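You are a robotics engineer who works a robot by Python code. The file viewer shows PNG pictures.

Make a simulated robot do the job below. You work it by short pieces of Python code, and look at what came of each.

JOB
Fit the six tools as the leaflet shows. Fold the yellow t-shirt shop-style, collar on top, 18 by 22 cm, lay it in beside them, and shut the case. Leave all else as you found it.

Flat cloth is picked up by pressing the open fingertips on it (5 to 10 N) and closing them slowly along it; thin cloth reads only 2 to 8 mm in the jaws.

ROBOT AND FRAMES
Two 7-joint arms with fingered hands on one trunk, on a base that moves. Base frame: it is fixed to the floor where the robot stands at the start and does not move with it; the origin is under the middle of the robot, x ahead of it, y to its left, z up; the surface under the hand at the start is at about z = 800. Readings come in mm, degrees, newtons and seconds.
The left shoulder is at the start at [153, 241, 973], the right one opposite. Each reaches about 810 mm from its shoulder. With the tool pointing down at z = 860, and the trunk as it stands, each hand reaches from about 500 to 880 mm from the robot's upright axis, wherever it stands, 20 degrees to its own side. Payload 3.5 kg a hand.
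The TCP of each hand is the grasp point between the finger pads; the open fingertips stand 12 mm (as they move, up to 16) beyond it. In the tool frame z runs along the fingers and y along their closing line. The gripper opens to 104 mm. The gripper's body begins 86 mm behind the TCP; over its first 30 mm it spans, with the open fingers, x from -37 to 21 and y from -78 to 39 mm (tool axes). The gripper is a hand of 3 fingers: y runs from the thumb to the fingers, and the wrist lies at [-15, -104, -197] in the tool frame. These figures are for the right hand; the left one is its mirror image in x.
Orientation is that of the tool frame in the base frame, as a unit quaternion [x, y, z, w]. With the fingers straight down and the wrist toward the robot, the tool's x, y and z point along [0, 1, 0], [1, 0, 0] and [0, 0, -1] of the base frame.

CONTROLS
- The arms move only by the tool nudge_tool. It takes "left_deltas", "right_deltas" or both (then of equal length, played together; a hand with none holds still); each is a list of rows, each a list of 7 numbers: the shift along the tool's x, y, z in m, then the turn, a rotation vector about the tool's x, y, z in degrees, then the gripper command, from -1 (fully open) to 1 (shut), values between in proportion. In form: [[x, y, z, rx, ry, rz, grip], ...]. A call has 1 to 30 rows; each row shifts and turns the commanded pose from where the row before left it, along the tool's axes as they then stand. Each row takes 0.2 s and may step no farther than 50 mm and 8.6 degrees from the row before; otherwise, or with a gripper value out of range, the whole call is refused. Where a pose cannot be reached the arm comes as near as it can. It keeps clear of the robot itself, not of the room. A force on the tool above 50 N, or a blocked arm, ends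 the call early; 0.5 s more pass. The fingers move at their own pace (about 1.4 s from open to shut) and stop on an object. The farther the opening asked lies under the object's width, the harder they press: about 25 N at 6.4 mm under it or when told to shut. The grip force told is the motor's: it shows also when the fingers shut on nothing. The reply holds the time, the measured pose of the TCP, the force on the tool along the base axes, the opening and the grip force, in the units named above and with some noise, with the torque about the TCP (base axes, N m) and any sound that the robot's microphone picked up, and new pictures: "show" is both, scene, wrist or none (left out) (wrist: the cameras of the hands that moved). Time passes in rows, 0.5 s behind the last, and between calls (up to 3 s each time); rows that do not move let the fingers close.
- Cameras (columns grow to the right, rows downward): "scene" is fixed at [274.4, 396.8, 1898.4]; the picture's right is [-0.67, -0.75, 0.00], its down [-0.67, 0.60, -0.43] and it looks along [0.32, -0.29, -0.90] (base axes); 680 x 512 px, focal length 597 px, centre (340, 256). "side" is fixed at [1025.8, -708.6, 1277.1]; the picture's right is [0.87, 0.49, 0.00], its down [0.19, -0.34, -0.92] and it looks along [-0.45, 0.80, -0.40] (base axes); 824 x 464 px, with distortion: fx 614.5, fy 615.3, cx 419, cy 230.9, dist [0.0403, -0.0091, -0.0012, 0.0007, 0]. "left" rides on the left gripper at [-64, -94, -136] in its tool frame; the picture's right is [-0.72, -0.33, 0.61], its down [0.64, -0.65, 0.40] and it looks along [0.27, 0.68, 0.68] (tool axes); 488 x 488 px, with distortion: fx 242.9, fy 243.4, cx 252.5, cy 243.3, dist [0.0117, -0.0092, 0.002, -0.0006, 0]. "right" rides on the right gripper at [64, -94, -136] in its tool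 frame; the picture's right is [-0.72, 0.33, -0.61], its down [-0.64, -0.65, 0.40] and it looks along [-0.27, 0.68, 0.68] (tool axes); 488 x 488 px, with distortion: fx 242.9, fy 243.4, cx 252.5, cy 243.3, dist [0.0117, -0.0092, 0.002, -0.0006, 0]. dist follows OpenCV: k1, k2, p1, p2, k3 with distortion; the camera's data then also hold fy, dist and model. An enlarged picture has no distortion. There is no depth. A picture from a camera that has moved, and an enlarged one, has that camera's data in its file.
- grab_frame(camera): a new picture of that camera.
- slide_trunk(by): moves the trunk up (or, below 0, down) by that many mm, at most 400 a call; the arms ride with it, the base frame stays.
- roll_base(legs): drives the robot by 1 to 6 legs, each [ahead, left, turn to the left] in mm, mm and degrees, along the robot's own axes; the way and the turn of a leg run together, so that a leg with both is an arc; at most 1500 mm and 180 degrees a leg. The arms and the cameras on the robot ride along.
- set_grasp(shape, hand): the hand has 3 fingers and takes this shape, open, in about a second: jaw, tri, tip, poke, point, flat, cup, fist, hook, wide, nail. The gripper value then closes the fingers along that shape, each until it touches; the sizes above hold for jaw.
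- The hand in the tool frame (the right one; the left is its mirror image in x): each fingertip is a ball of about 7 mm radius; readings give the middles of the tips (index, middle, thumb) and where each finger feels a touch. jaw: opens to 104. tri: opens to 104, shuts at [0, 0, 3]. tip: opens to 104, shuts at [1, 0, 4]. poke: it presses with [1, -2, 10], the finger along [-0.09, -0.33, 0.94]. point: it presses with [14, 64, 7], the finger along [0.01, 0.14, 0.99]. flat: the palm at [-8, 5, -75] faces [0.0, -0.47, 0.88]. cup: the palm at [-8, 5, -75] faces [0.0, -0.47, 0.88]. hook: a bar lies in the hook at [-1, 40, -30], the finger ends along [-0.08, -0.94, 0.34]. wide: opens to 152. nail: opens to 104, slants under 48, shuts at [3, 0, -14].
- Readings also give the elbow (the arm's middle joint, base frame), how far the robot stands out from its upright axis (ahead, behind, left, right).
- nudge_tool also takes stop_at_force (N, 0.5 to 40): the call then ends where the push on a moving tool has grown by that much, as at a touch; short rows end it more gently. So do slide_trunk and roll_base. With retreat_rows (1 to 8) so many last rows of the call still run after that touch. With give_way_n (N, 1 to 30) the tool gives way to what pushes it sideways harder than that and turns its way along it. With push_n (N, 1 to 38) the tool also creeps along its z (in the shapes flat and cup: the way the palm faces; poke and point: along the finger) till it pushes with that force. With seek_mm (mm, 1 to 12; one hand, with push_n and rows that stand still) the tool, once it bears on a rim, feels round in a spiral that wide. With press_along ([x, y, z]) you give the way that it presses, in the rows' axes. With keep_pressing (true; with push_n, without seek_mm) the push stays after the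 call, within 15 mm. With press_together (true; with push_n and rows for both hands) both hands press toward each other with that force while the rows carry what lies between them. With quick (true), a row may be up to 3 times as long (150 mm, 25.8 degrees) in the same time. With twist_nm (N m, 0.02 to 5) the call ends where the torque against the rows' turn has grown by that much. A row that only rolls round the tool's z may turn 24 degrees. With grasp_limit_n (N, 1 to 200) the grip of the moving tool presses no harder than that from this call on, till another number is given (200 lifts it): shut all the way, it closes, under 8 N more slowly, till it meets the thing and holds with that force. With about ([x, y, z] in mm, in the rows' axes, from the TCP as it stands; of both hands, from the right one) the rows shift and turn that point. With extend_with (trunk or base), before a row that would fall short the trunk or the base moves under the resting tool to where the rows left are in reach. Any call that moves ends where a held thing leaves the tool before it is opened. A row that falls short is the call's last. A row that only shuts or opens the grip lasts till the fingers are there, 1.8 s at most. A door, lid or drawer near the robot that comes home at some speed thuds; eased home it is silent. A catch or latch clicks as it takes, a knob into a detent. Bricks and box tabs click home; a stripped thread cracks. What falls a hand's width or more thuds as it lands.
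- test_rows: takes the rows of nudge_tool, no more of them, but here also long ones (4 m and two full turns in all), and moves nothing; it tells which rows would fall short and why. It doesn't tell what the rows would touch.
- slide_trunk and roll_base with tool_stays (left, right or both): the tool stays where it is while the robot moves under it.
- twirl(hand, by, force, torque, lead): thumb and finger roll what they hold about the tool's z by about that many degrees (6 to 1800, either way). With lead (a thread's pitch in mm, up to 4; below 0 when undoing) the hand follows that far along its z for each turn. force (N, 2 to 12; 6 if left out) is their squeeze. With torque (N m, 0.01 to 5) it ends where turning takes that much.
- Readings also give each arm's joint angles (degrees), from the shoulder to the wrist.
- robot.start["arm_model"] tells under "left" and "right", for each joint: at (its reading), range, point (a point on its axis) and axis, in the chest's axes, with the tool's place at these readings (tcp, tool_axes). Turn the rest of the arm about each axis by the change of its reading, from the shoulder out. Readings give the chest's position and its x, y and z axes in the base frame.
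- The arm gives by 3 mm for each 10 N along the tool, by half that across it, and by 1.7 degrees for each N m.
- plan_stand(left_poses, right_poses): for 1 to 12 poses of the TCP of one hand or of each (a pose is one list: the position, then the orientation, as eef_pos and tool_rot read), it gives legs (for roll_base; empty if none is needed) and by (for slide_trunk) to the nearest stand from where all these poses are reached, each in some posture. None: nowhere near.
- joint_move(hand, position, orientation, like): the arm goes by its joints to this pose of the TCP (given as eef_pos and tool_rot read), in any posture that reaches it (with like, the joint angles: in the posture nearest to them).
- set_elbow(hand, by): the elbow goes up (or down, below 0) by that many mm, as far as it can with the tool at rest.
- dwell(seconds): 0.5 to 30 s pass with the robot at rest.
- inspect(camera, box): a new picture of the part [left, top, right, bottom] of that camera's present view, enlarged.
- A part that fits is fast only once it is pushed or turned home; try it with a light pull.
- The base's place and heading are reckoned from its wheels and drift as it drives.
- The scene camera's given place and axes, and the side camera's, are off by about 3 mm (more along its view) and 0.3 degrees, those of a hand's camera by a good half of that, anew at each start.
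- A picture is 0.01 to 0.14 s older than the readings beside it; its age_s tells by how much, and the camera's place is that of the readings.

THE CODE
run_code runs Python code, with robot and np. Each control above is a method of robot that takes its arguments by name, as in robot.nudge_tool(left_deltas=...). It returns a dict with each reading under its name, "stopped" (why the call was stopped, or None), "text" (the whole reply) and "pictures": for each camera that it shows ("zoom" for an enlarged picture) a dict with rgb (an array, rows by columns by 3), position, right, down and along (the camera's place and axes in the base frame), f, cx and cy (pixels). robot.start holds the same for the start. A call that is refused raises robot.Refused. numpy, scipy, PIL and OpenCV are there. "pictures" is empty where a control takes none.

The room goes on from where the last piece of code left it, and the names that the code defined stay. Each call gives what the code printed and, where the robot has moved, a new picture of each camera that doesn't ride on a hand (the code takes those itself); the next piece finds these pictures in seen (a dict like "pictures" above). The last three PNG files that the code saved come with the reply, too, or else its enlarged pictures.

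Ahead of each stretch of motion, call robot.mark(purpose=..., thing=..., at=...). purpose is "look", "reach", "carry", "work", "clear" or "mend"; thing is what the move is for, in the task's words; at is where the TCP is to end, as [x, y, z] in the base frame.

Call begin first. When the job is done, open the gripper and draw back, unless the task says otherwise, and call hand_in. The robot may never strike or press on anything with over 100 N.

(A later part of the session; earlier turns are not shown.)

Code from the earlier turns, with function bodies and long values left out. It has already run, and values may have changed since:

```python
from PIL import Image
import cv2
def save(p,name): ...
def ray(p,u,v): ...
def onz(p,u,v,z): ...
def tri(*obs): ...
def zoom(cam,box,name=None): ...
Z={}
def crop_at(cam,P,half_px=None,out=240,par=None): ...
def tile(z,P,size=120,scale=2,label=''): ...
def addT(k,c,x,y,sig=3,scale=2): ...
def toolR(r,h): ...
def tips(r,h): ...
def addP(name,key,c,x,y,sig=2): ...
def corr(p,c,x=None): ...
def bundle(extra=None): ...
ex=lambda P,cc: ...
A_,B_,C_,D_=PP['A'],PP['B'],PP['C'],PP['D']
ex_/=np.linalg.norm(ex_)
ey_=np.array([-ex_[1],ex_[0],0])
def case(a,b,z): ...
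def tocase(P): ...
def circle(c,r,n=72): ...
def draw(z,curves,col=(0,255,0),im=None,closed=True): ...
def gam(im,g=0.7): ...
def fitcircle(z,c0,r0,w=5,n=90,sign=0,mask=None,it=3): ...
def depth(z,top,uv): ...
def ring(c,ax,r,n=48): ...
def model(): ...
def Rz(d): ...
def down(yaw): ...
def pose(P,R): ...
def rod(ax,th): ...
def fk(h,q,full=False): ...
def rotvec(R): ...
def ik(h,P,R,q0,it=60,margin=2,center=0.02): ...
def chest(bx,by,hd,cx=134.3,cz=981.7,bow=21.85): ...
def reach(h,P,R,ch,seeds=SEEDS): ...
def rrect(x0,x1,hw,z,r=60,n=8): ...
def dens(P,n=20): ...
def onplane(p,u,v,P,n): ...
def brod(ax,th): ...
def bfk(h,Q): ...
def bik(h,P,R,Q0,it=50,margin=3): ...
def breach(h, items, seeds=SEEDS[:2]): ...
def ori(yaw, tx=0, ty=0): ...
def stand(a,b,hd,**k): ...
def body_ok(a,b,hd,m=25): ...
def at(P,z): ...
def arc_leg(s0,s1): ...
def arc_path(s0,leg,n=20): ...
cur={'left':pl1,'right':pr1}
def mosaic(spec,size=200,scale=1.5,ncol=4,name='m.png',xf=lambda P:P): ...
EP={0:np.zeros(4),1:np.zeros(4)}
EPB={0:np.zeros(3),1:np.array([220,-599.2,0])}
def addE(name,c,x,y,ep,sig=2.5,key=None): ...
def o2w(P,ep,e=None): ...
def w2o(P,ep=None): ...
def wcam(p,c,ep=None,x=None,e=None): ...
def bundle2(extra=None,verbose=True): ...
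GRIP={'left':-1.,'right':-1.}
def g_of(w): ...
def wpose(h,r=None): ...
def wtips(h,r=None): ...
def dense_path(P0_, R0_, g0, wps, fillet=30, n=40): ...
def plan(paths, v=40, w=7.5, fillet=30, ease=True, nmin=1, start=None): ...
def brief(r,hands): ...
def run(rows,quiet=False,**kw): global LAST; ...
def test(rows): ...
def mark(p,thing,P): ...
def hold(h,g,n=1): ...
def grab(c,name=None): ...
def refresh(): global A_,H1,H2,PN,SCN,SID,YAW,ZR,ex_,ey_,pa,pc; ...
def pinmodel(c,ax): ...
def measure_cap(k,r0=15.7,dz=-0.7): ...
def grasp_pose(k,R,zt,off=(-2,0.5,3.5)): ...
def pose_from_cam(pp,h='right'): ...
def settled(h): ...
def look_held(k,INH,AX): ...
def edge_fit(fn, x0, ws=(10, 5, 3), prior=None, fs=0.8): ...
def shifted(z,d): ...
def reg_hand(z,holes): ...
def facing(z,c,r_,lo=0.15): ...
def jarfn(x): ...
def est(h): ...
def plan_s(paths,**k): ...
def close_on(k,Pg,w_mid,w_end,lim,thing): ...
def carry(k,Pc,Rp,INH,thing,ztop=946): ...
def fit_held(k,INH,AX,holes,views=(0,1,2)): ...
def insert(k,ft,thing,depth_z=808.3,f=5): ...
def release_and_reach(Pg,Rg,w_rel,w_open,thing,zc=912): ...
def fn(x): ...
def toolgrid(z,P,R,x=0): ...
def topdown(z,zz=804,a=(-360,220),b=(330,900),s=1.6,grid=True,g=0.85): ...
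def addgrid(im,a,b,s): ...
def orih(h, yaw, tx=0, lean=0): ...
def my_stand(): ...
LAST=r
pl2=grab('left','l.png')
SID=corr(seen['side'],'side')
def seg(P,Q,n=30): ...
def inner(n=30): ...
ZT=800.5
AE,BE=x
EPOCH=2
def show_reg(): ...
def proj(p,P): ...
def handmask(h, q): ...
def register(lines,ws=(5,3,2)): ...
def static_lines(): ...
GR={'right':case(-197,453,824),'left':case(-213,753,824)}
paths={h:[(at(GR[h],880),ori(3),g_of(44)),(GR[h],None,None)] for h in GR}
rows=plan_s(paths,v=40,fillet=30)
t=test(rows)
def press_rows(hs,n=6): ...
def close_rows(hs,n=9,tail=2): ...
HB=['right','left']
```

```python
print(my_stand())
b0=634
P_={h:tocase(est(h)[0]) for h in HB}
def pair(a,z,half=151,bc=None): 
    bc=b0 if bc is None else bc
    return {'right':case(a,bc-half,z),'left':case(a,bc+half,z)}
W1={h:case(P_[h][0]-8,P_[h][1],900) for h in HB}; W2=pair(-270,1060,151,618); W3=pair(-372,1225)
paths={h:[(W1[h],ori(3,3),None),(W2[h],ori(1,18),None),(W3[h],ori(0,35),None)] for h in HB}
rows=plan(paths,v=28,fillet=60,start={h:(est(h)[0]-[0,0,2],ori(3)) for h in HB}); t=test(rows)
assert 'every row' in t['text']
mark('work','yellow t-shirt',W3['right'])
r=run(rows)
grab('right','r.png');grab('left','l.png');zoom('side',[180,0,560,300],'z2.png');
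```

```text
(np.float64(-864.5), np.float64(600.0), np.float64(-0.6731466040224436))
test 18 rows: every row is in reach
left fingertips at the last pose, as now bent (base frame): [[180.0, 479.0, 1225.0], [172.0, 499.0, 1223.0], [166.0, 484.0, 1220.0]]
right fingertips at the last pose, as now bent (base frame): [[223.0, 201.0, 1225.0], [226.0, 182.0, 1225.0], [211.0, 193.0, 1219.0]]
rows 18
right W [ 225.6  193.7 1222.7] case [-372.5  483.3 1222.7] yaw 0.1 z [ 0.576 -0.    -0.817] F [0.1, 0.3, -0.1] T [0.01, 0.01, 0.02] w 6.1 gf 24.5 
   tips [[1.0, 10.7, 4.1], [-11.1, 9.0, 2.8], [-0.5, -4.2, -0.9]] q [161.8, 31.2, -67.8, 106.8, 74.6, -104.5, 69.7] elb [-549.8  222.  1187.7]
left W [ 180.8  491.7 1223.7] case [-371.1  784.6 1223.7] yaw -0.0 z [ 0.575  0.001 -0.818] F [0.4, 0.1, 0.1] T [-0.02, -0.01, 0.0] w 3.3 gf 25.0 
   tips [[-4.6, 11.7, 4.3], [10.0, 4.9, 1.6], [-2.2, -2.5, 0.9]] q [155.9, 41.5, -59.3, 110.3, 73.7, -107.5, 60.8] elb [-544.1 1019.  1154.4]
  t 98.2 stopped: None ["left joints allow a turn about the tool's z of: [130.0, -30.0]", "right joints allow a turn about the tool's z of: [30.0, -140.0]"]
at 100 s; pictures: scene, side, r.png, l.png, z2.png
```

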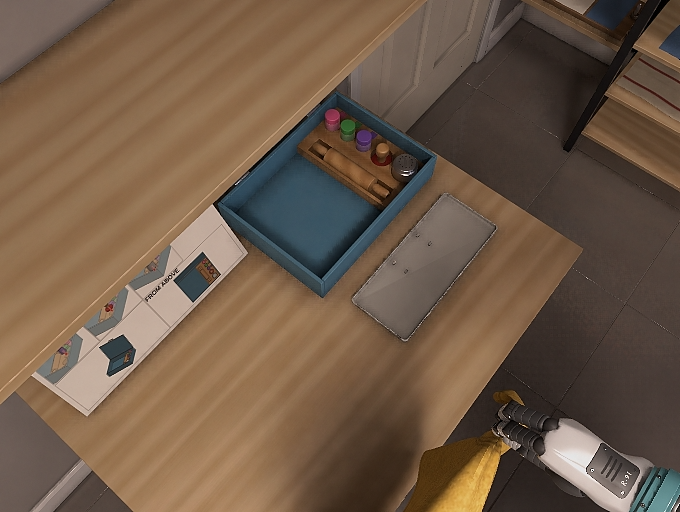

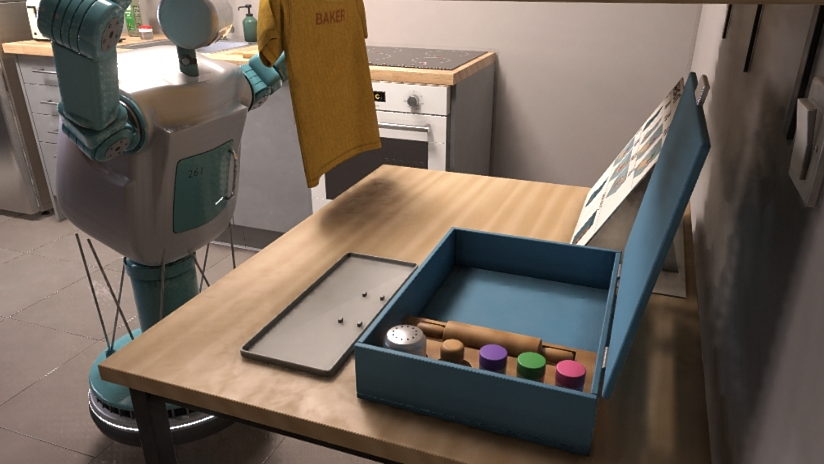

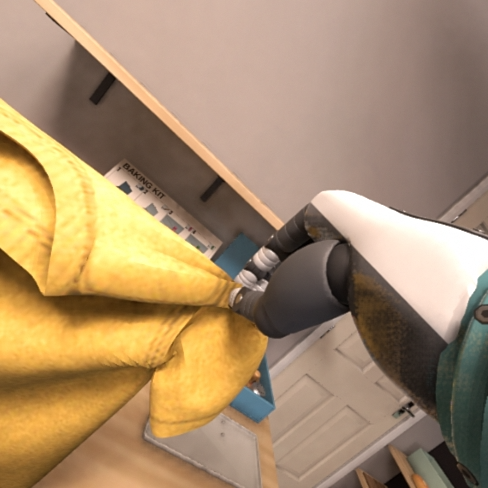

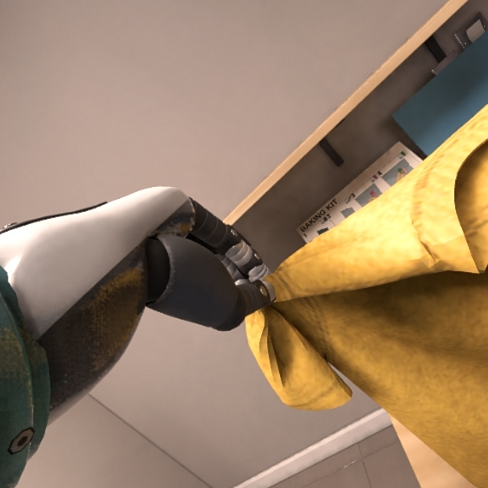

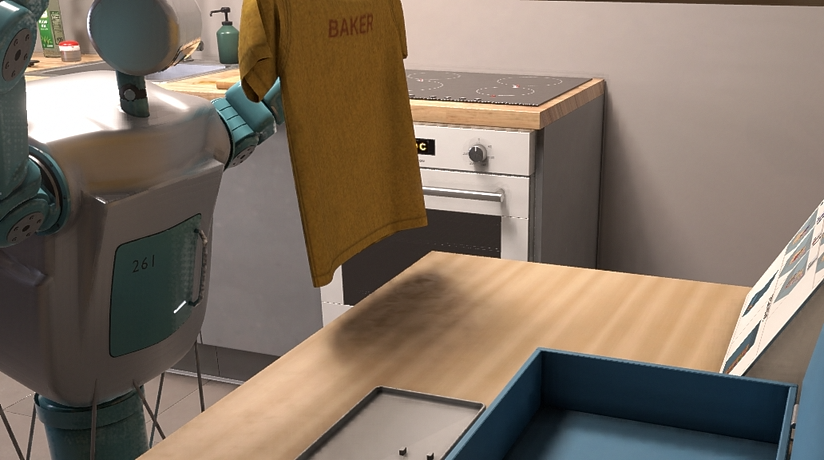

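```python
W1=pair(-366,1100); W2=pair(-270,930); W3=pair(-150,862)
paths={h:[(W1[h],ori(0,22),None),(W2[h],ori(0,5),None),(W3[h],ori(0,0),None)] for h in HB}
rows=plan_s(paths,v=26,fillet=70); t=test(rows)
assert 'every row' in t['text']
mark('work','yellow t-shirt',pair(62,862)['right'])
r=run(rows)
grab('right','r.png');grab('left','l.png');zoom('side',[250,100,550,300],'z2.png');
```

```text
test 19 rows: every row is in reach
left fingertips at the last pose, as now bent (base frame): [[397.0, 521.0, 855.0], [388.0, 534.0, 858.0], [383.0, 521.0, 859.0]]
right fingertips at the last pose, as now bent (base frame): [[444.0, 228.0, 858.0], [444.0, 215.0, 858.0], [430.0, 223.0, 861.0]]
rows 19
right W [443.6 226.5 861.2] case [-152.   482.1  861.2] yaw 0.1 z [-0.    -0.003 -1.   ] F [-0.3, 0.4, 0.2] T [0.02, -0.02, 0.01] w 6.0 gf 24.9 
   tips [[0.5, 9.8, 3.1], [-11.1, 9.0, 2.8], [-1.5, -4.0, 0.9]] q [120.9, 24.8, -88.3, 80.6, 66.4, -76.1, 57.7] elb [-434.   256.  1019.1]
left W [397.2 524.7 860.4] case [-152.1  784.   860.4] yaw -0.1 z [ 0.  0. -1.] F [-0.8, -0.6, -1.0] T [0.01, -0.02, -0.02] w 2.9 gf 25.4 
   tips [[-5.0, 12.2, 4.2], [10.0, 4.9, 1.6], [-2.2, -2.5, 0.9]] q [116.1, 36.1, -81.2, 85.6, 64.3, -77.6, 50.6] elb [-449.4  991.7  998.6]
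  t 104.2 stopped: None ["left joints allow a turn about the tool's z of: [80.0, -90.0]", "right joints allow a turn about the tool's z of: [70.0, -80.0]"]
at 105 s; pictures: scene, side, r.png, l.png, z2.png
```

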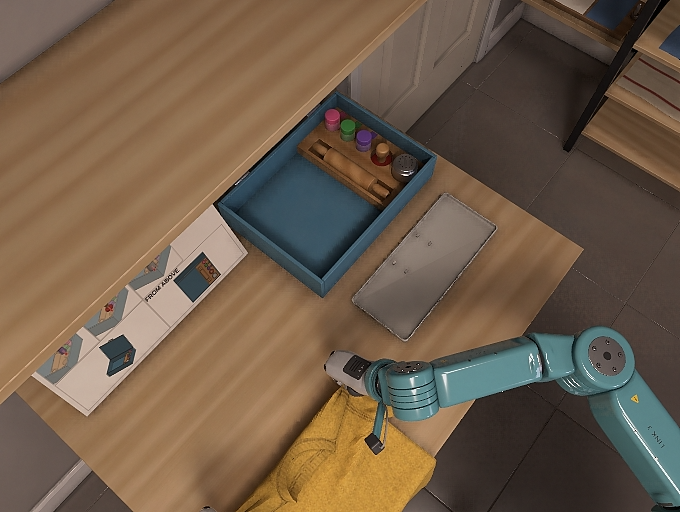

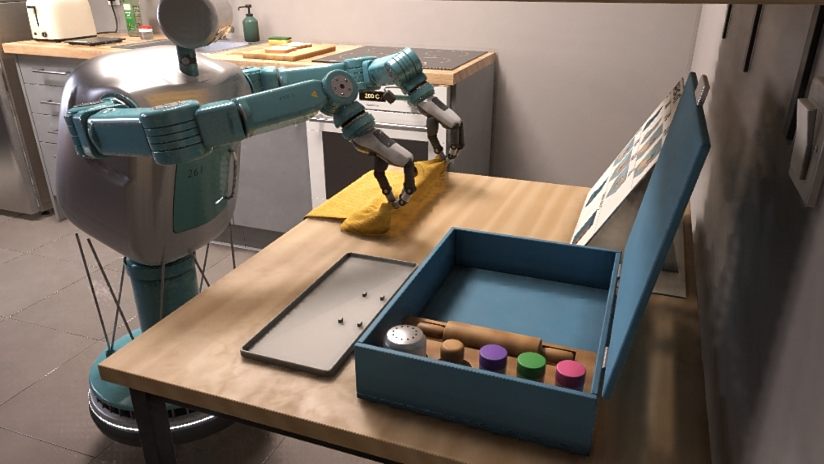

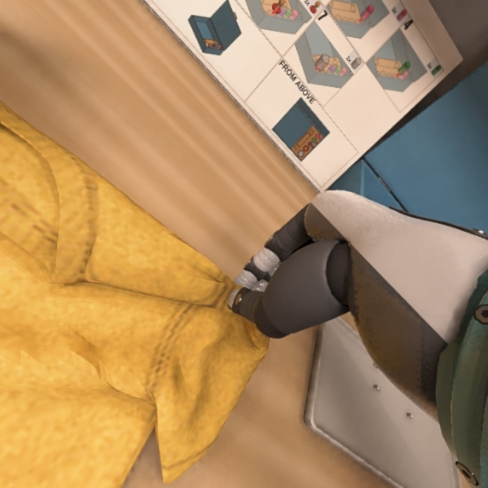

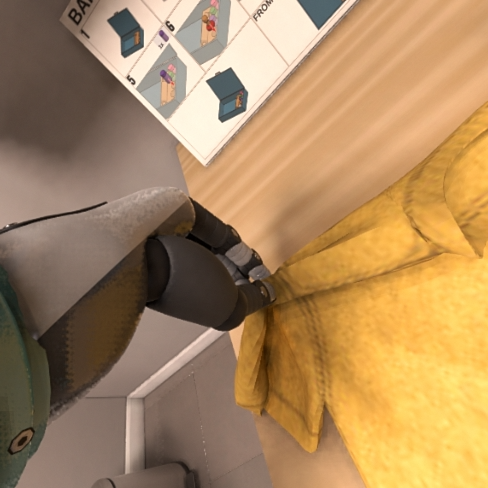

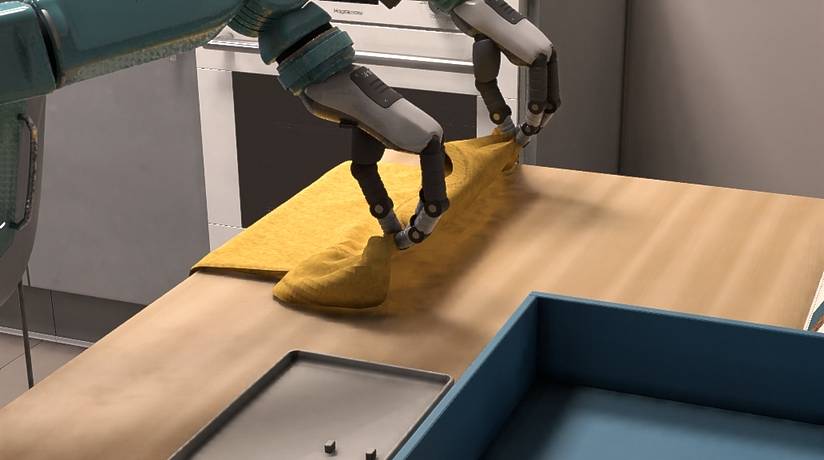

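```python
def new_epoch():
    global EPOCH
    n=EPOCH+1; EP[n]=EP[EPOCH].copy(); EPB[n]=np.array([*LAST['robot x, y, heading'][:2],0.]); EP[n][:3]=o2w(EPB[n],EPOCH)-EPB[n]; EPOCH=n
r=robot.roll_base(legs=[[205,2.4,0]]); LAST=r; brief(r,HB); new_epoch(); print(my_stand())
grab('right','r.png');grab('left','l.png');
Image.fromarray(topdown(wcam(zoom('scene',[95,272,415,512]),'scene'),803)).save('z2.png')
```

```text
right W [645.8 260.1 860.3] case [ 52.9 484.3 860.3] yaw 0.2 z [ 0.  0. -1.] F [-0.7, 0.9, -0.4] T [-0.02, -0.02, 0.04] w 6.0 gf 24.8 
   tips [[1.5, 10.3, 3.0], [-11.1, 9.0, 2.8], [-1.5, -4.0, 0.9]] q [120.9, 24.9, -88.3, 80.7, 66.4, -76.1, 57.8] elb [-230.1  255.6 1021.8]
left W [598.3 560.1 859.6] case [ 52.  788.  859.6] yaw 0.1 z [ 0.  0. -1.] F [-0.1, -1.2, 0.2] T [-0.01, 0.02, 0.0] w 3.1 gf 24.9 
   tips [[-5.0, 12.2, 4.2], [10.0, 4.9, 1.6], [-2.2, -2.5, 0.9]] q [116.1, 36.0, -81.2, 85.5, 64.4, -77.6, 50.5] elb [-250.1  991.7  999. ]
  t 107.2 stopped: None []
(np.float64(-663.9), np.float64(600.9), np.float64(-0.073146604022444))
at 108 s; pictures: scene, side, r.png, l.png, z2.png
```

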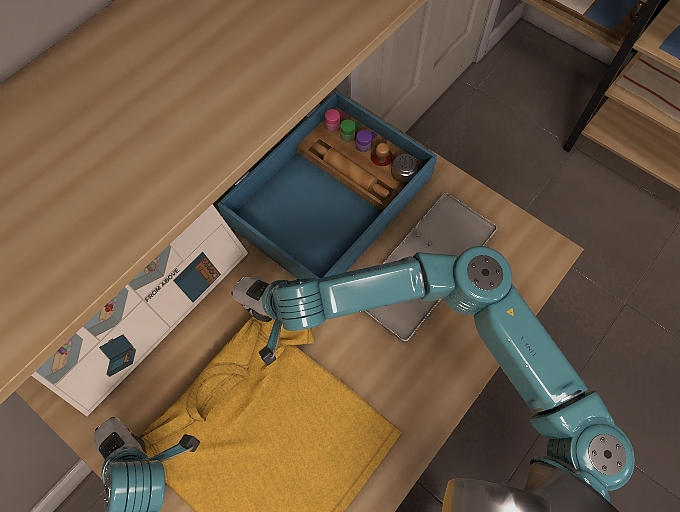

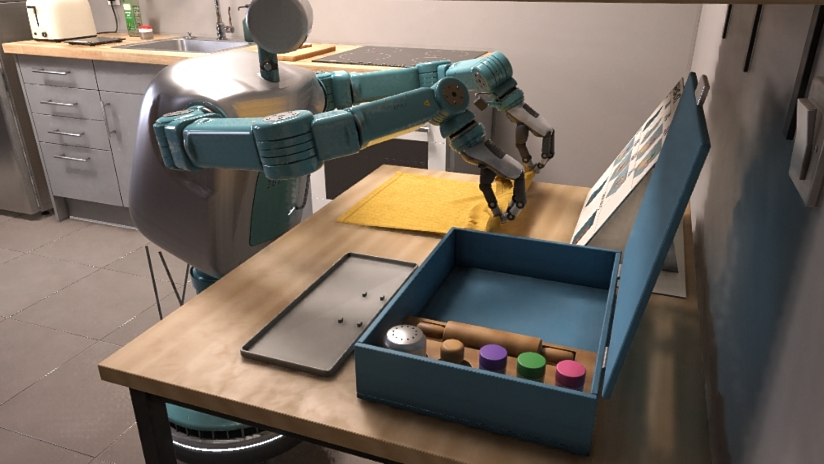

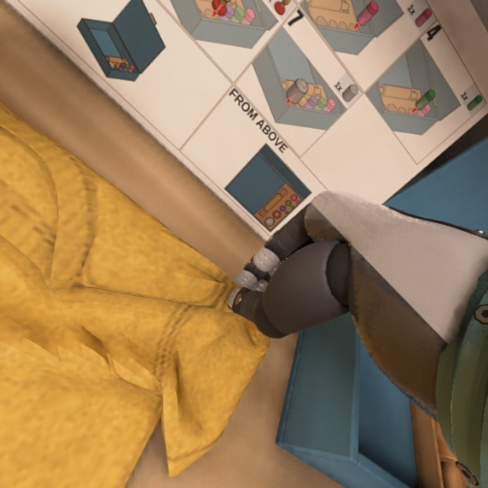

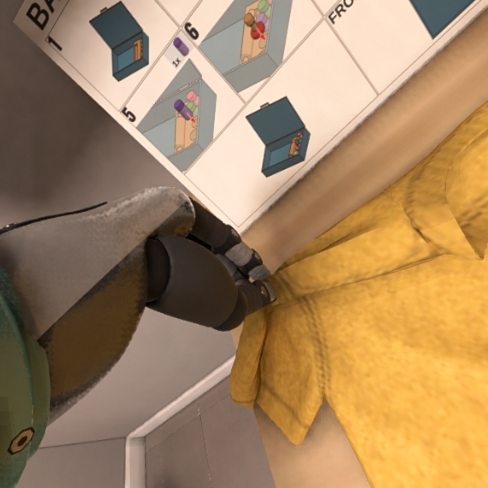

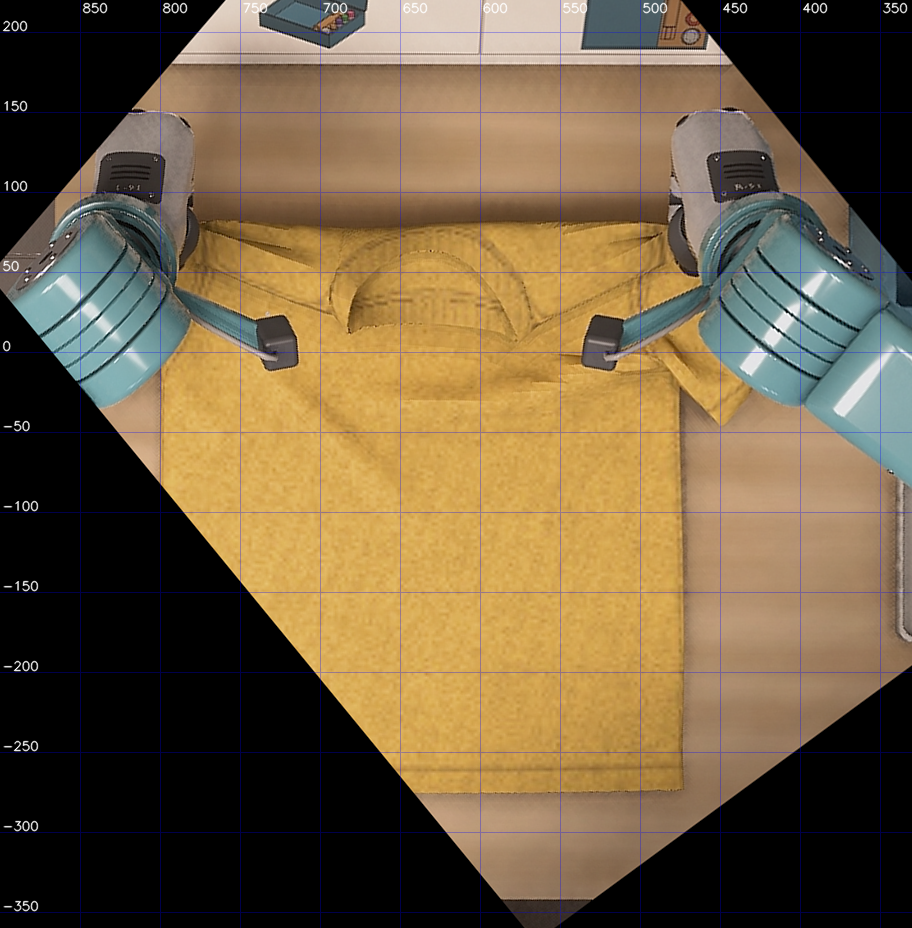

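```python
P_={h:tocase(est(h)[0]) for h in HB}
W1={h:case(P_[h][0]+13,P_[h][1],819) for h in HB}
r=run(plan_s({h:[(W1[h],ori(0),None)] for h in HB},v=15),quiet=True)
mark('clear','yellow t-shirt',W1['right']+[0,0,70])
r=run({h+'_deltas':[[0,0,0,0,0,0,g_of(36)]] for h in HB},quiet=True)
r=run(plan_s({h:[(W1[h]+[0,0,70],None,None)] for h in HB},v=25))
def look_shirt(zz=803):
    grab('right','r.png');grab('left','l.png')
    Z['sc']=wcam(zoom('scene',[95,272,415,512]),'scene'); Image.fromarray(topdown(Z['sc'],zz)).save('z2.png')
look_shirt()
```

```text
rows 5
right W [661.3 263.4 890.1] case [ 68.7 485.2 890.1] yaw 0.2 z [ 0.  0. -1.] F [-0.1, 0.0, 0.4] T [-0.03, 0.03, 0.01] w 35.1 gf 0.1 
   tips [[5.4, 25.9, 4.5], [-10.2, 25.2, 3.7], [-0.4, -25.9, 2.4]] q [123.5, 22.1, -86.9, 73.7, 69.1, -77.2, 52.8] elb [-226.2  272.3 1034.5]
left W [609.4 560.9 889.6] case [ 63.1 787.1 889.6] yaw 0.1 z [ 0.  0. -1.] F [-1.1, 0.0, 1.0] T [-0.02, 0.0, 0.02] w 35.6 gf 0.1 
   tips [[-5.5, 24.8, 4.7], [11.5, 25.7, 3.7], [0.6, -25.7, 3.7]] q [119.2, 33.4, -80.1, 79.6, 66.8, -79.2, 46.6] elb [-244.8  977.5 1014.3]
  t 111.8 stopped: None ["left joints allow a turn about the tool's z of: [70.0, -80.0]", "right joints allow a turn about the tool's z of: [60.0, -70.0]"]
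at 112 s; pictures: scene, side, r.png, l.png, z2.png
```

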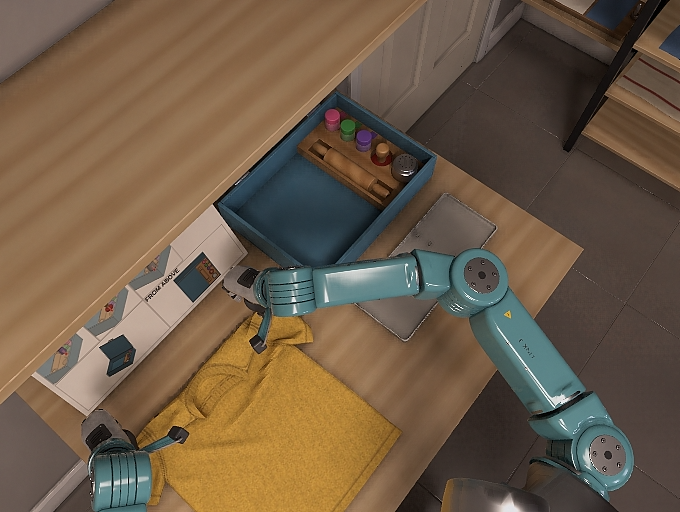

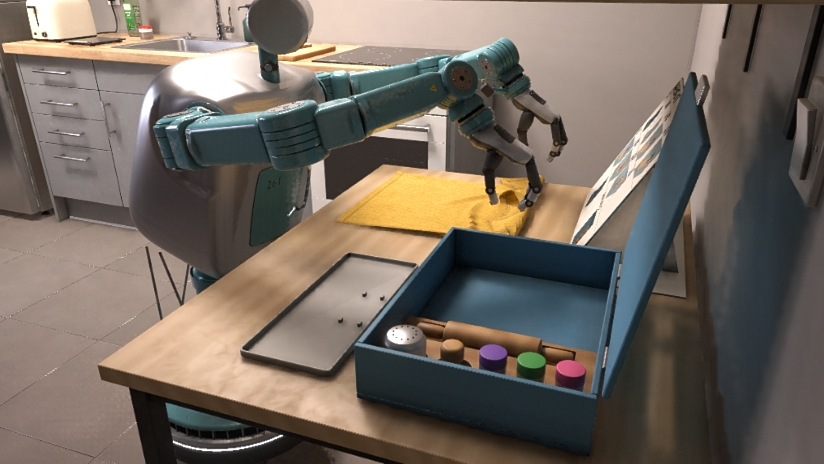

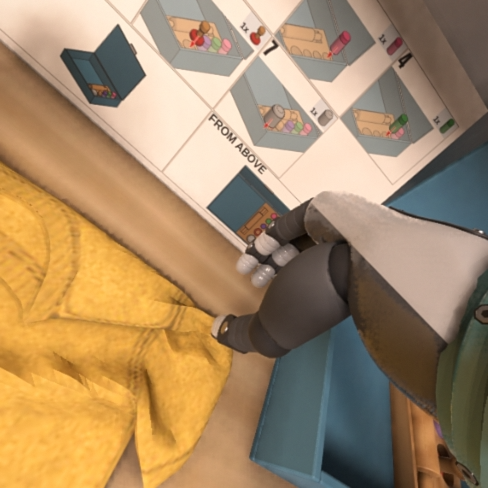

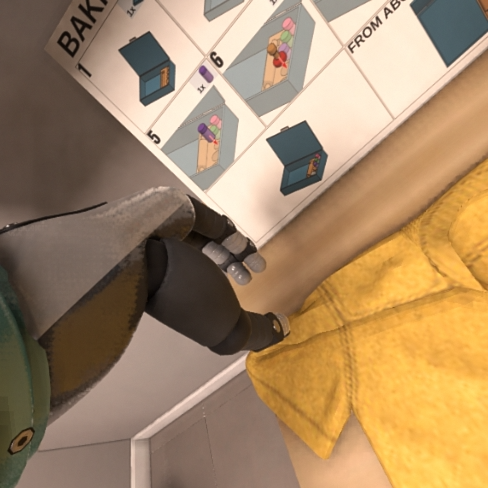

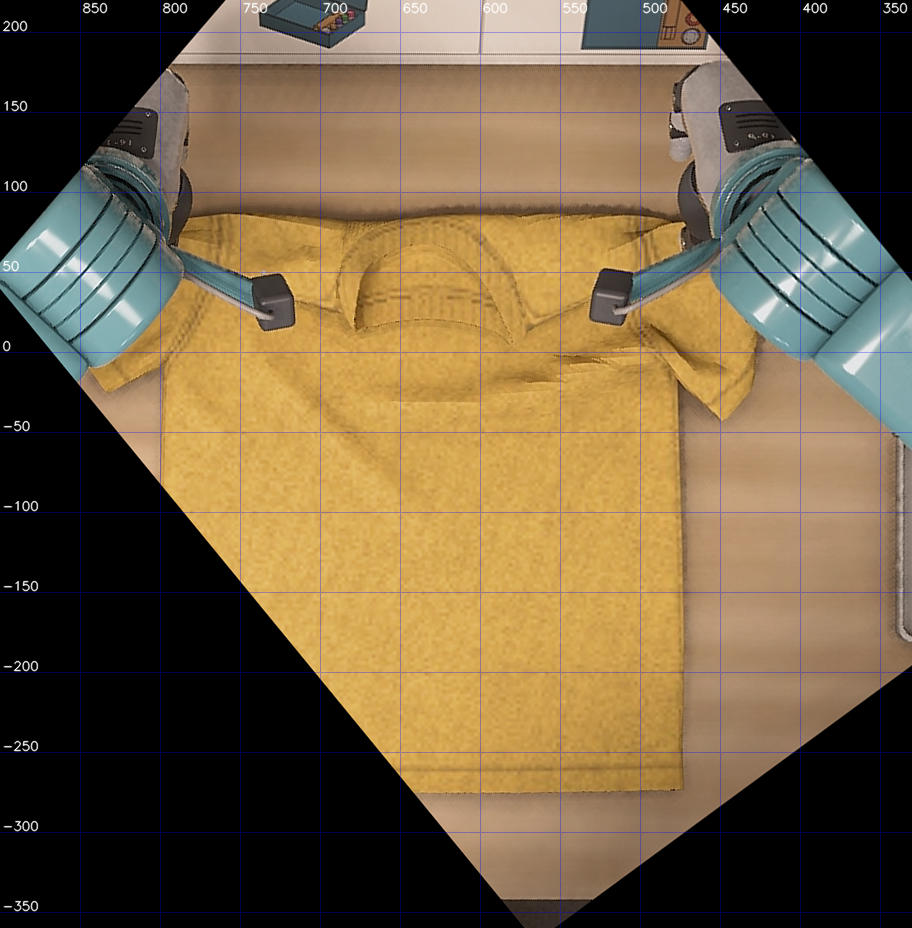

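```python
Z['d']=wcam(zoom('side',[440,160,577,237],'z0.png'),'side')
Z['r']=wcam(zoom('right',[0,150,260,488],'z1.png'),'right')
Z['l']=wcam(zoom('left',[230,150,488,488],'z2.png'),'left')
```

```text
at 112 s; pictures: z0.png, z1.png, z2.png
```

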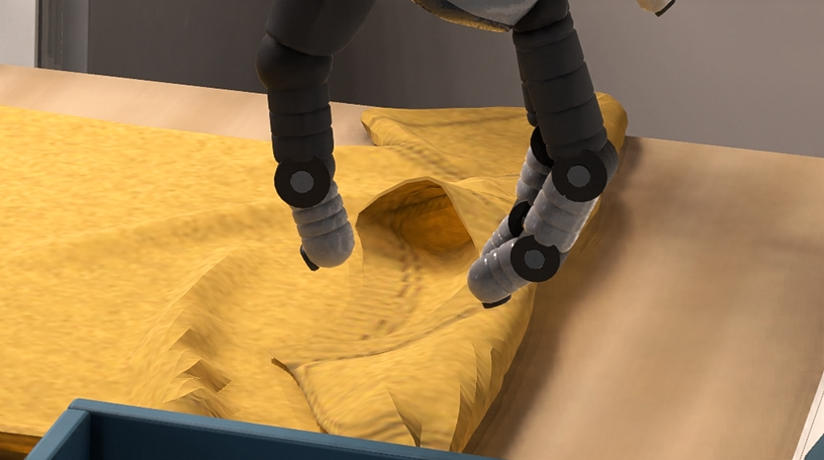

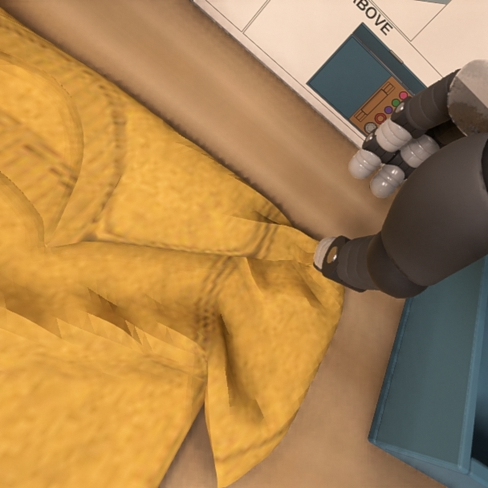

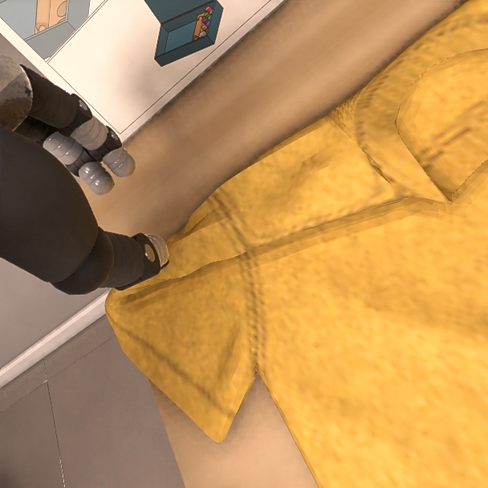

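```python
def static_lines():
    return [seg(case(-330,BE,ZT),case(-220,BE,ZT)),seg(case(-100,BE,ZT),case(-30,BE,ZT)),seg(case(90,BE,ZT),case(170,BE,ZT)),seg(case(2,368.3,800.8),case(150,368.3,800.8)),seg(case(-0.2,200,800.8),case(-0.2,362,800.8)),seg(case(180,400,801.5),case(181.5,805,801.5)),seg(case(AE,100,ZT),case(AE,850,ZT),60)]
register(static_lines(),ws=(7,4,2)); show_reg()
def warp(z,zz,a,b,s):
    aa=np.arange(a[1],a[0],-1/s); bb=np.arange(b[1],b[0],-1/s); Bm,Am=np.meshgrid(bb,aa)
    Pw=np.array([A_[0],A_[1],0])+Am[...,None]*ex_+Bm[...,None]*ey_+[0,0,zz]
    q=proj(z,Pw.reshape(-1,3)).reshape(*Am.shape,2).astype(np.float32); H_,W_=z['rgb'].shape[:2]
    ok=(q[...,0]>0)&(q[...,0]<W_-1)&(q[...,1]>0)&(q[...,1]<H_-1)
    g=np.log(cv2.remap(z['rgb'],q[...,0],q[...,1],cv2.INTER_LINEAR).astype(np.float32)[...,:2].mean(2)+5)
    return cv2.GaussianBlur(g,(0,0),1.0*s)-cv2.GaussianBlur(g,(0,0),3.5*s),ok
def heightmap(ref,others,a,b,s=1,zs=np.arange(797,850,1.),win=5):
    S=[]
    for zz in zs:
        g0,ok0=warp(ref,zz,a,b,s); best=[]
        for o in others:
            g1,ok1=warp(o,zz,a,b,s); f=lambda x:cv2.GaussianBlur(x,(0,0),win*s)
            best.append(np.where(ok0&ok1,f(g0*g1)/np.sqrt(f(g0*g0)*f(g1*g1)+1e-12),-1))
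        S.append(np.max(best,0))
    S=np.array(S); return zs[S.argmax(0)],S.max(0)
def show_h(Hm,Cm,a,b,s,name,thr=0.5,z0=798,z1=840):
    im=cv2.applyColorMap(np.clip((Hm-z0)/(z1-z0)*255,0,255).astype(np.uint8),cv2.COLORMAP_TURBO)[...,::-1].copy(); im[Cm<thr]=0
    im=cv2.resize(im,None,fx=2/s,fy=2/s,interpolation=cv2.INTER_NEAREST); im=addgrid(im,a,b,2)
    for y in range(20,im.shape[0],40):
        for x in range(20,im.shape[1],50):
            i,j=int(y*s/2),int(x*s/2)
            if Cm[i,j]>thr: cv2.putText(im,str(int(Hm[i,j]-800)),(x-6,y+4),0,0.4,(255,255,255),1,cv2.LINE_AA)
    Image.fromarray(im).save(name)
scA=wcam(zoom('scene',[190,300,340,413]),'scene'); scB=wcam(zoom('scene',[120,380,270,493]),'scene')
hr=wcam(zoom('right',[0,150,260,488]),'right'); hl=wcam(zoom('left',[230,150,488,488]),'left')
a_=(-80,130); b_=(390,890)
H1_,C1_=heightmap(scA,[hr],a_,b_); H2_,C2_=heightmap(scB,[hl],a_,b_)
Hm=np.where(C1_>C2_,H1_,H2_); Cm=np.maximum(C1_,C2_); show_h(Hm,Cm,a_,b_,1,'z2.png')
```

```text
epoch 3 [14.62  1.56  0.56 -0.41] change [ 3.4 -4.2  0.3]
at 112 s; pictures: z0.png, z1.png, z2.png
```

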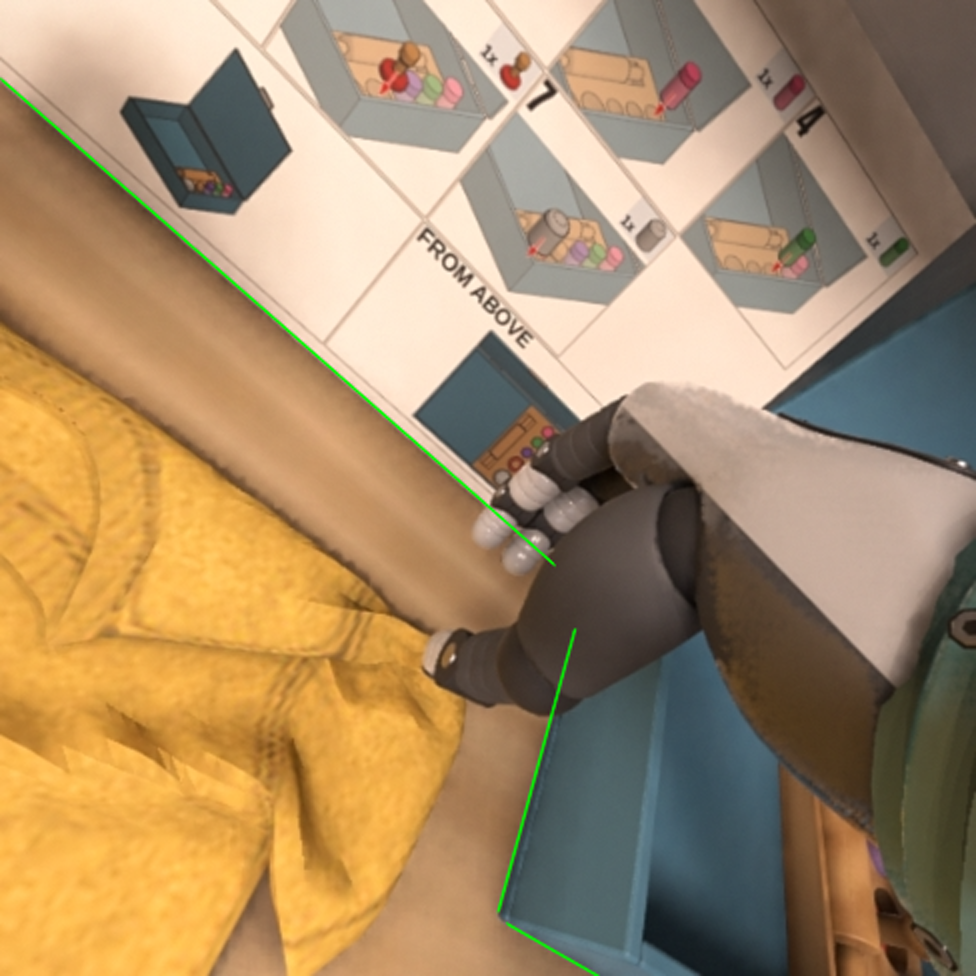

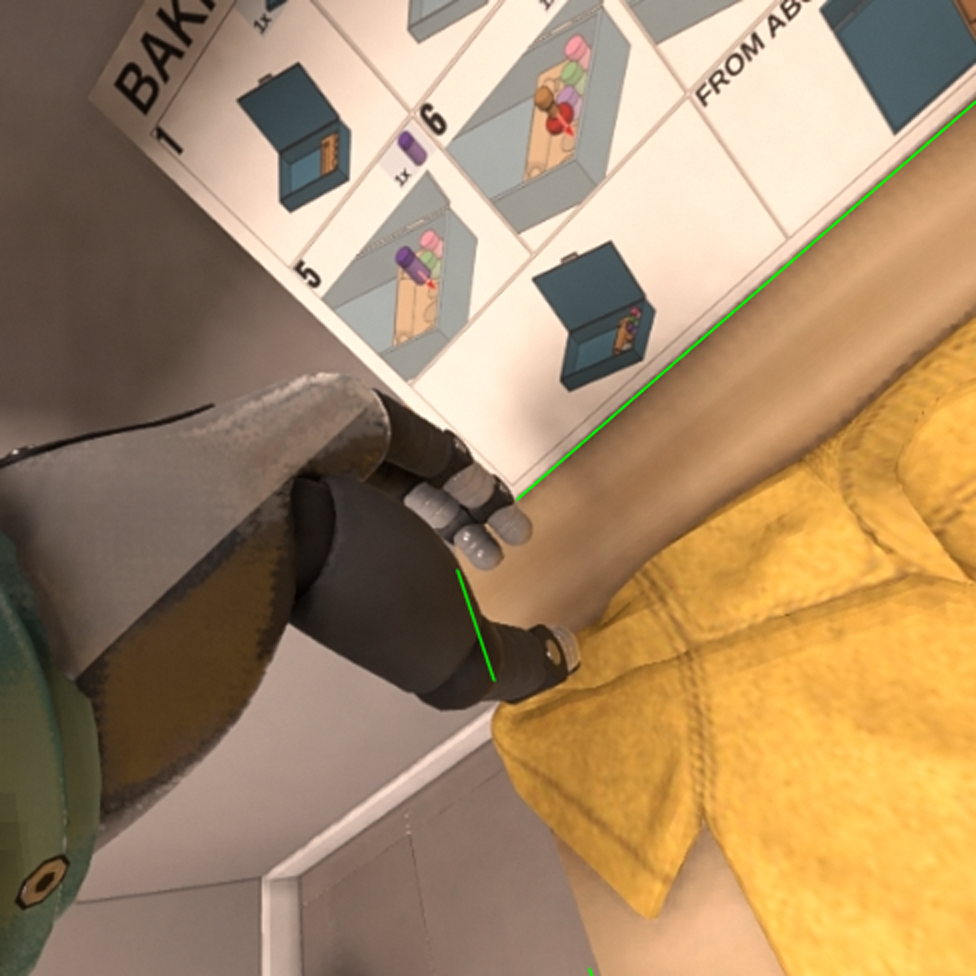

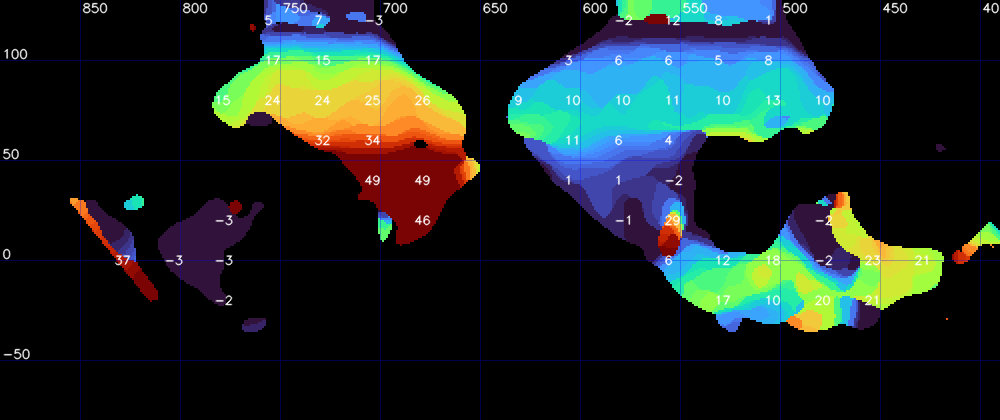

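```python
def sc_obs(a,b,zz=803): return (Z['sc'],*proj(Z['sc'],case(a,b,zz))[0])
def T3(*o): P,e=tri(*o); return tocase(P),e
print('R tip',T3((Z['d'],272,358),(hr,47,246),sc_obs(5,580)),T3((Z['d'],272,358),sc_obs(5,580)))
print('L tip',T3((Z['d'],358,218),(hl,447,202),sc_obs(14,677)),T3((Z['d'],358,218),sc_obs(14,677)))
print('R corner',T3((hr,93,236),sc_obs(14,569)))
print('L corner',T3((hl,397,190),sc_obs(25,690)))
print('R seam end',T3((hr,250,255),sc_obs(50,503)))
print('L seam end',T3((hl,247,251),sc_obs(48,770)))
save(scA,'z0.png'); save(scB,'z1.png')
```

```text
R tip (array([  3.7, 578.7, 804.2]), [0.2, 1.7, 1.7]) (array([  4. , 579.9, 804.2]), [0.7, 0.7])
L tip (array([  9.1, 676.1, 821.4]), [0.7, 1.3, 1.0]) (array([  8.7, 677. , 820.8]), [0.3, 0.3])
R corner (array([ 18.4, 567.7, 788.2]), [0.3, 0.3])
L corner (array([ 16.6, 689. , 841.4]), [2.8, 2.8])
R seam end (array([  9.7, 522.5, 926.9]), [1.1, 1.1])
L seam end (array([ 63.2, 774.5, 750.9]), [1.0, 1.0])
at 112 s; pictures: z0.png, z1.png
```

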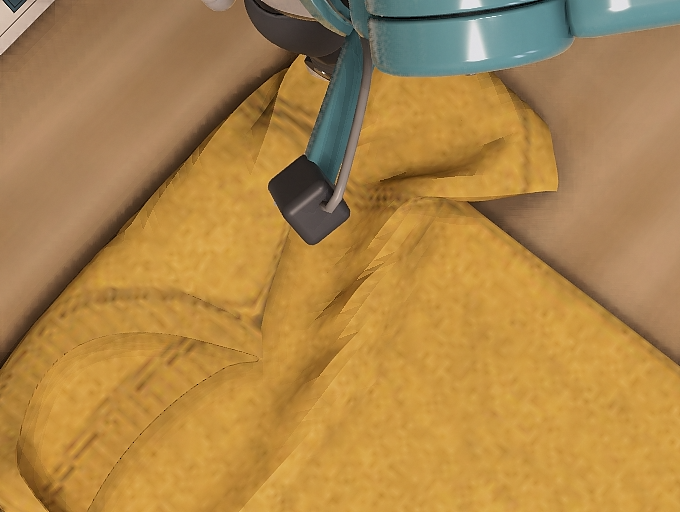

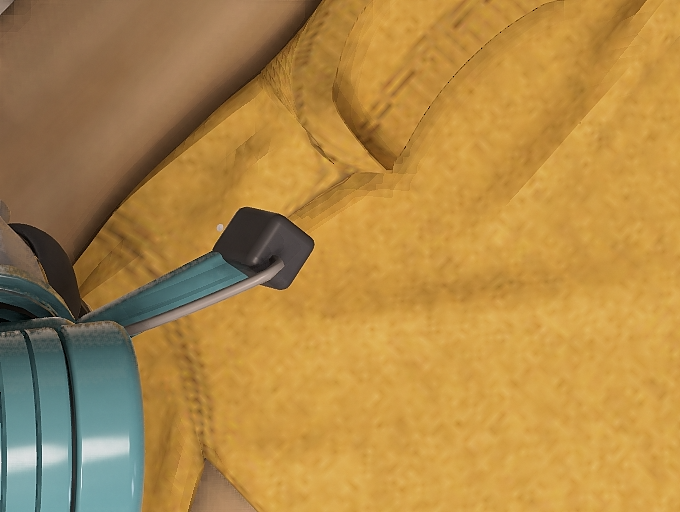

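```python
print('leaflet top',T3((SID,686,76),(wcam(pl2,'left',2),146,83)))
Rl=ori(-8,45)
def tcp_for_thumb(Pt,R,w): return Pt-R@np.array([0,-(w/2+7.5),3.0])
Pth=case(-10,690,813.5); Pl=tcp_for_thumb(Pth,Rl,32); print(tocase(Pl))
P,R=est('left')
rows=plan_s({'left':[(Pl+[0,0,45]-10*ex_,Rl,g_of(32)),(Pl,None,None)]},v=30,fillet=20); t=test(rows)
assert 'every row' in t['text']
mark('mend','yellow t-shirt collar',Pl)
r=run(rows); print([tocase(x) for x in wtips('left')])
grab('left','l.png'); zoom('left',[180,190,380,390],'z1.png'); zoom('side',[420,150,557,227],'z0.png');
```

```text
leaflet top (array([ 334.7,  807.1, 1064. ]), [2.8, 2.8])
[  4.4 688.  832.2]
test 9 rows: every row is in reach
left fingertips at the last pose, as now bent (base frame): [[571.0, 452.0, 846.0], [571.0, 469.0, 846.0], [534.0, 457.0, 810.0]]
rows 9
left W [567.4 453.7 830.4] case [  5.2 687.7 830.4] yaw -8.3 z [ 0.698 -0.102 -0.708] F [-0.1, -1.1, 0.5] T [0.03, -0.01, -0.02] w 32.1 gf 0.0 
   tips [[-5.2, 23.2, 3.7], [10.9, 22.9, 3.8], [0.0, -23.6, 3.1]] q [98.4, 40.2, -91.4, 123.1, -6.4, -74.9, 90.9] elb [-264.7 1007.1  917.6]
  t 114.0 stopped: None ["left joints allow a turn about the tool's z of: [90.0, -60.0]"]
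[array([ 23.3, 679.8, 844.1]), array([ 25.5, 695.7, 843.8]), array([ -9.2, 689.8, 811.5])]
at 114 s; pictures: scene, side, l.png, z1.png, z0.png
```

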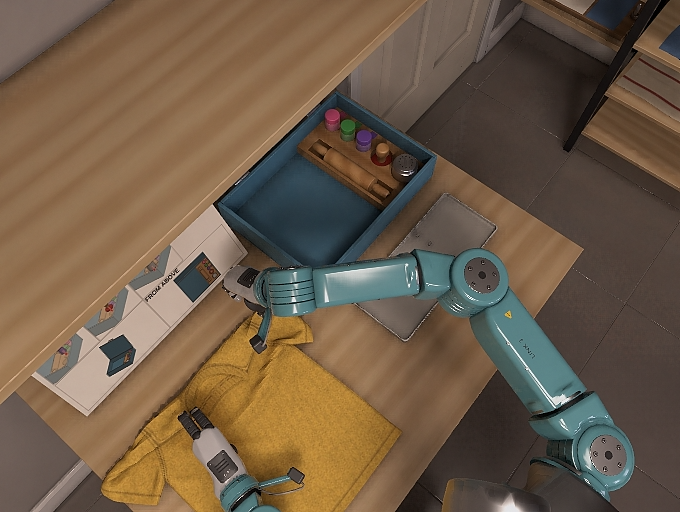

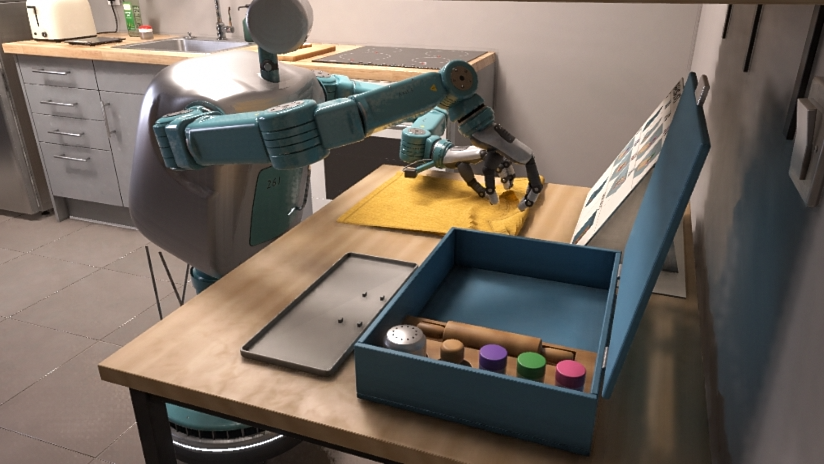

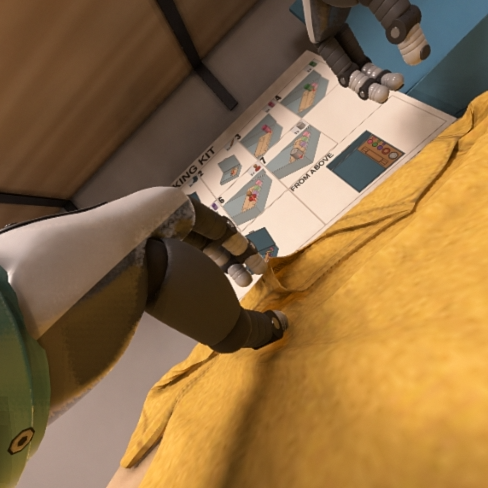

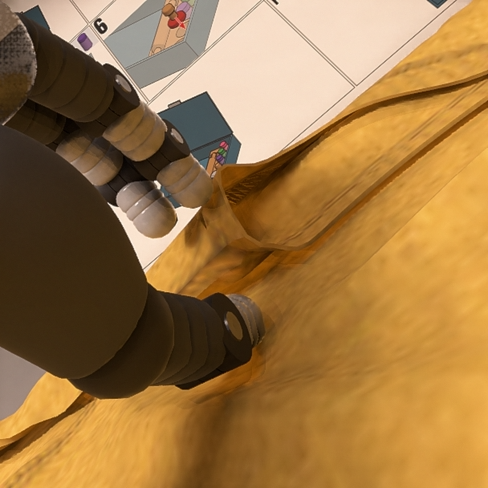

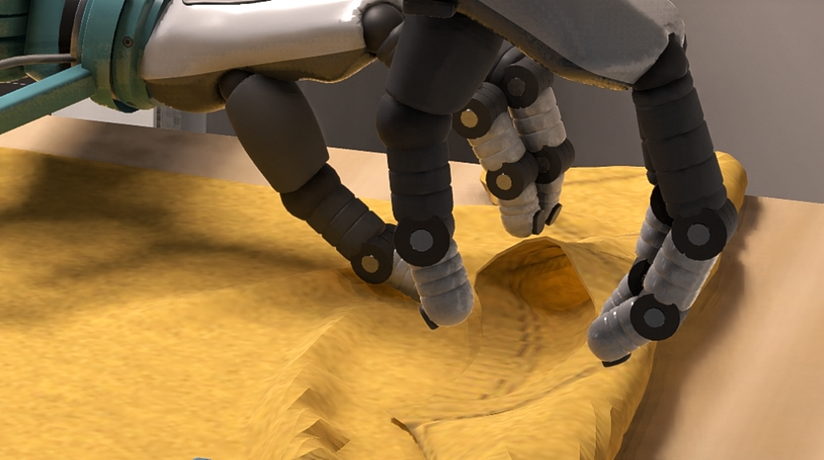

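```python
P,R=est('left'); Pt=P+35*ex_-3*ey_+[0,0,0.5]
mark('mend','yellow t-shirt collar',Pt)
r=run(plan_s({'left':[(Pt,None,None)]},v=9),quiet=True)
zoom('left',[180,190,380,390],'z0.png')
r=run(close_rows(['left'],5,1))
zoom('left',[180,190,380,390],'z1.png'); zoom('side',[420,150,557,227],'z2.png');
```

```text
rows 6
left W [602.5 456.6 832.8] case [ 40.3 685.1 832.8] yaw -8.2 z [ 0.698 -0.105 -0.708] F [0.7, -0.2, 0.6] T [0.02, 0.0, -0.03] w 6.3 gf 25.3 
   tips [[-2.0, 9.4, 4.1], [11.2, 5.8, 2.0], [1.3, -4.0, 0.1]] q [99.7, 37.8, -91.0, 114.8, -4.8, -69.0, 90.9] elb [-257.4  997.8  921.4]
  t 117.8 stopped: None ['left_mean force: [0.04, -0.02, 0.07]', 'right_mean force: [0.0, 0.16, -0.21]', "left joints allow a turn about the tool's z of: [340.0, -110.0]"]
at 118 s; pictures: scene, side, z0.png, z1.png, z2.png
```

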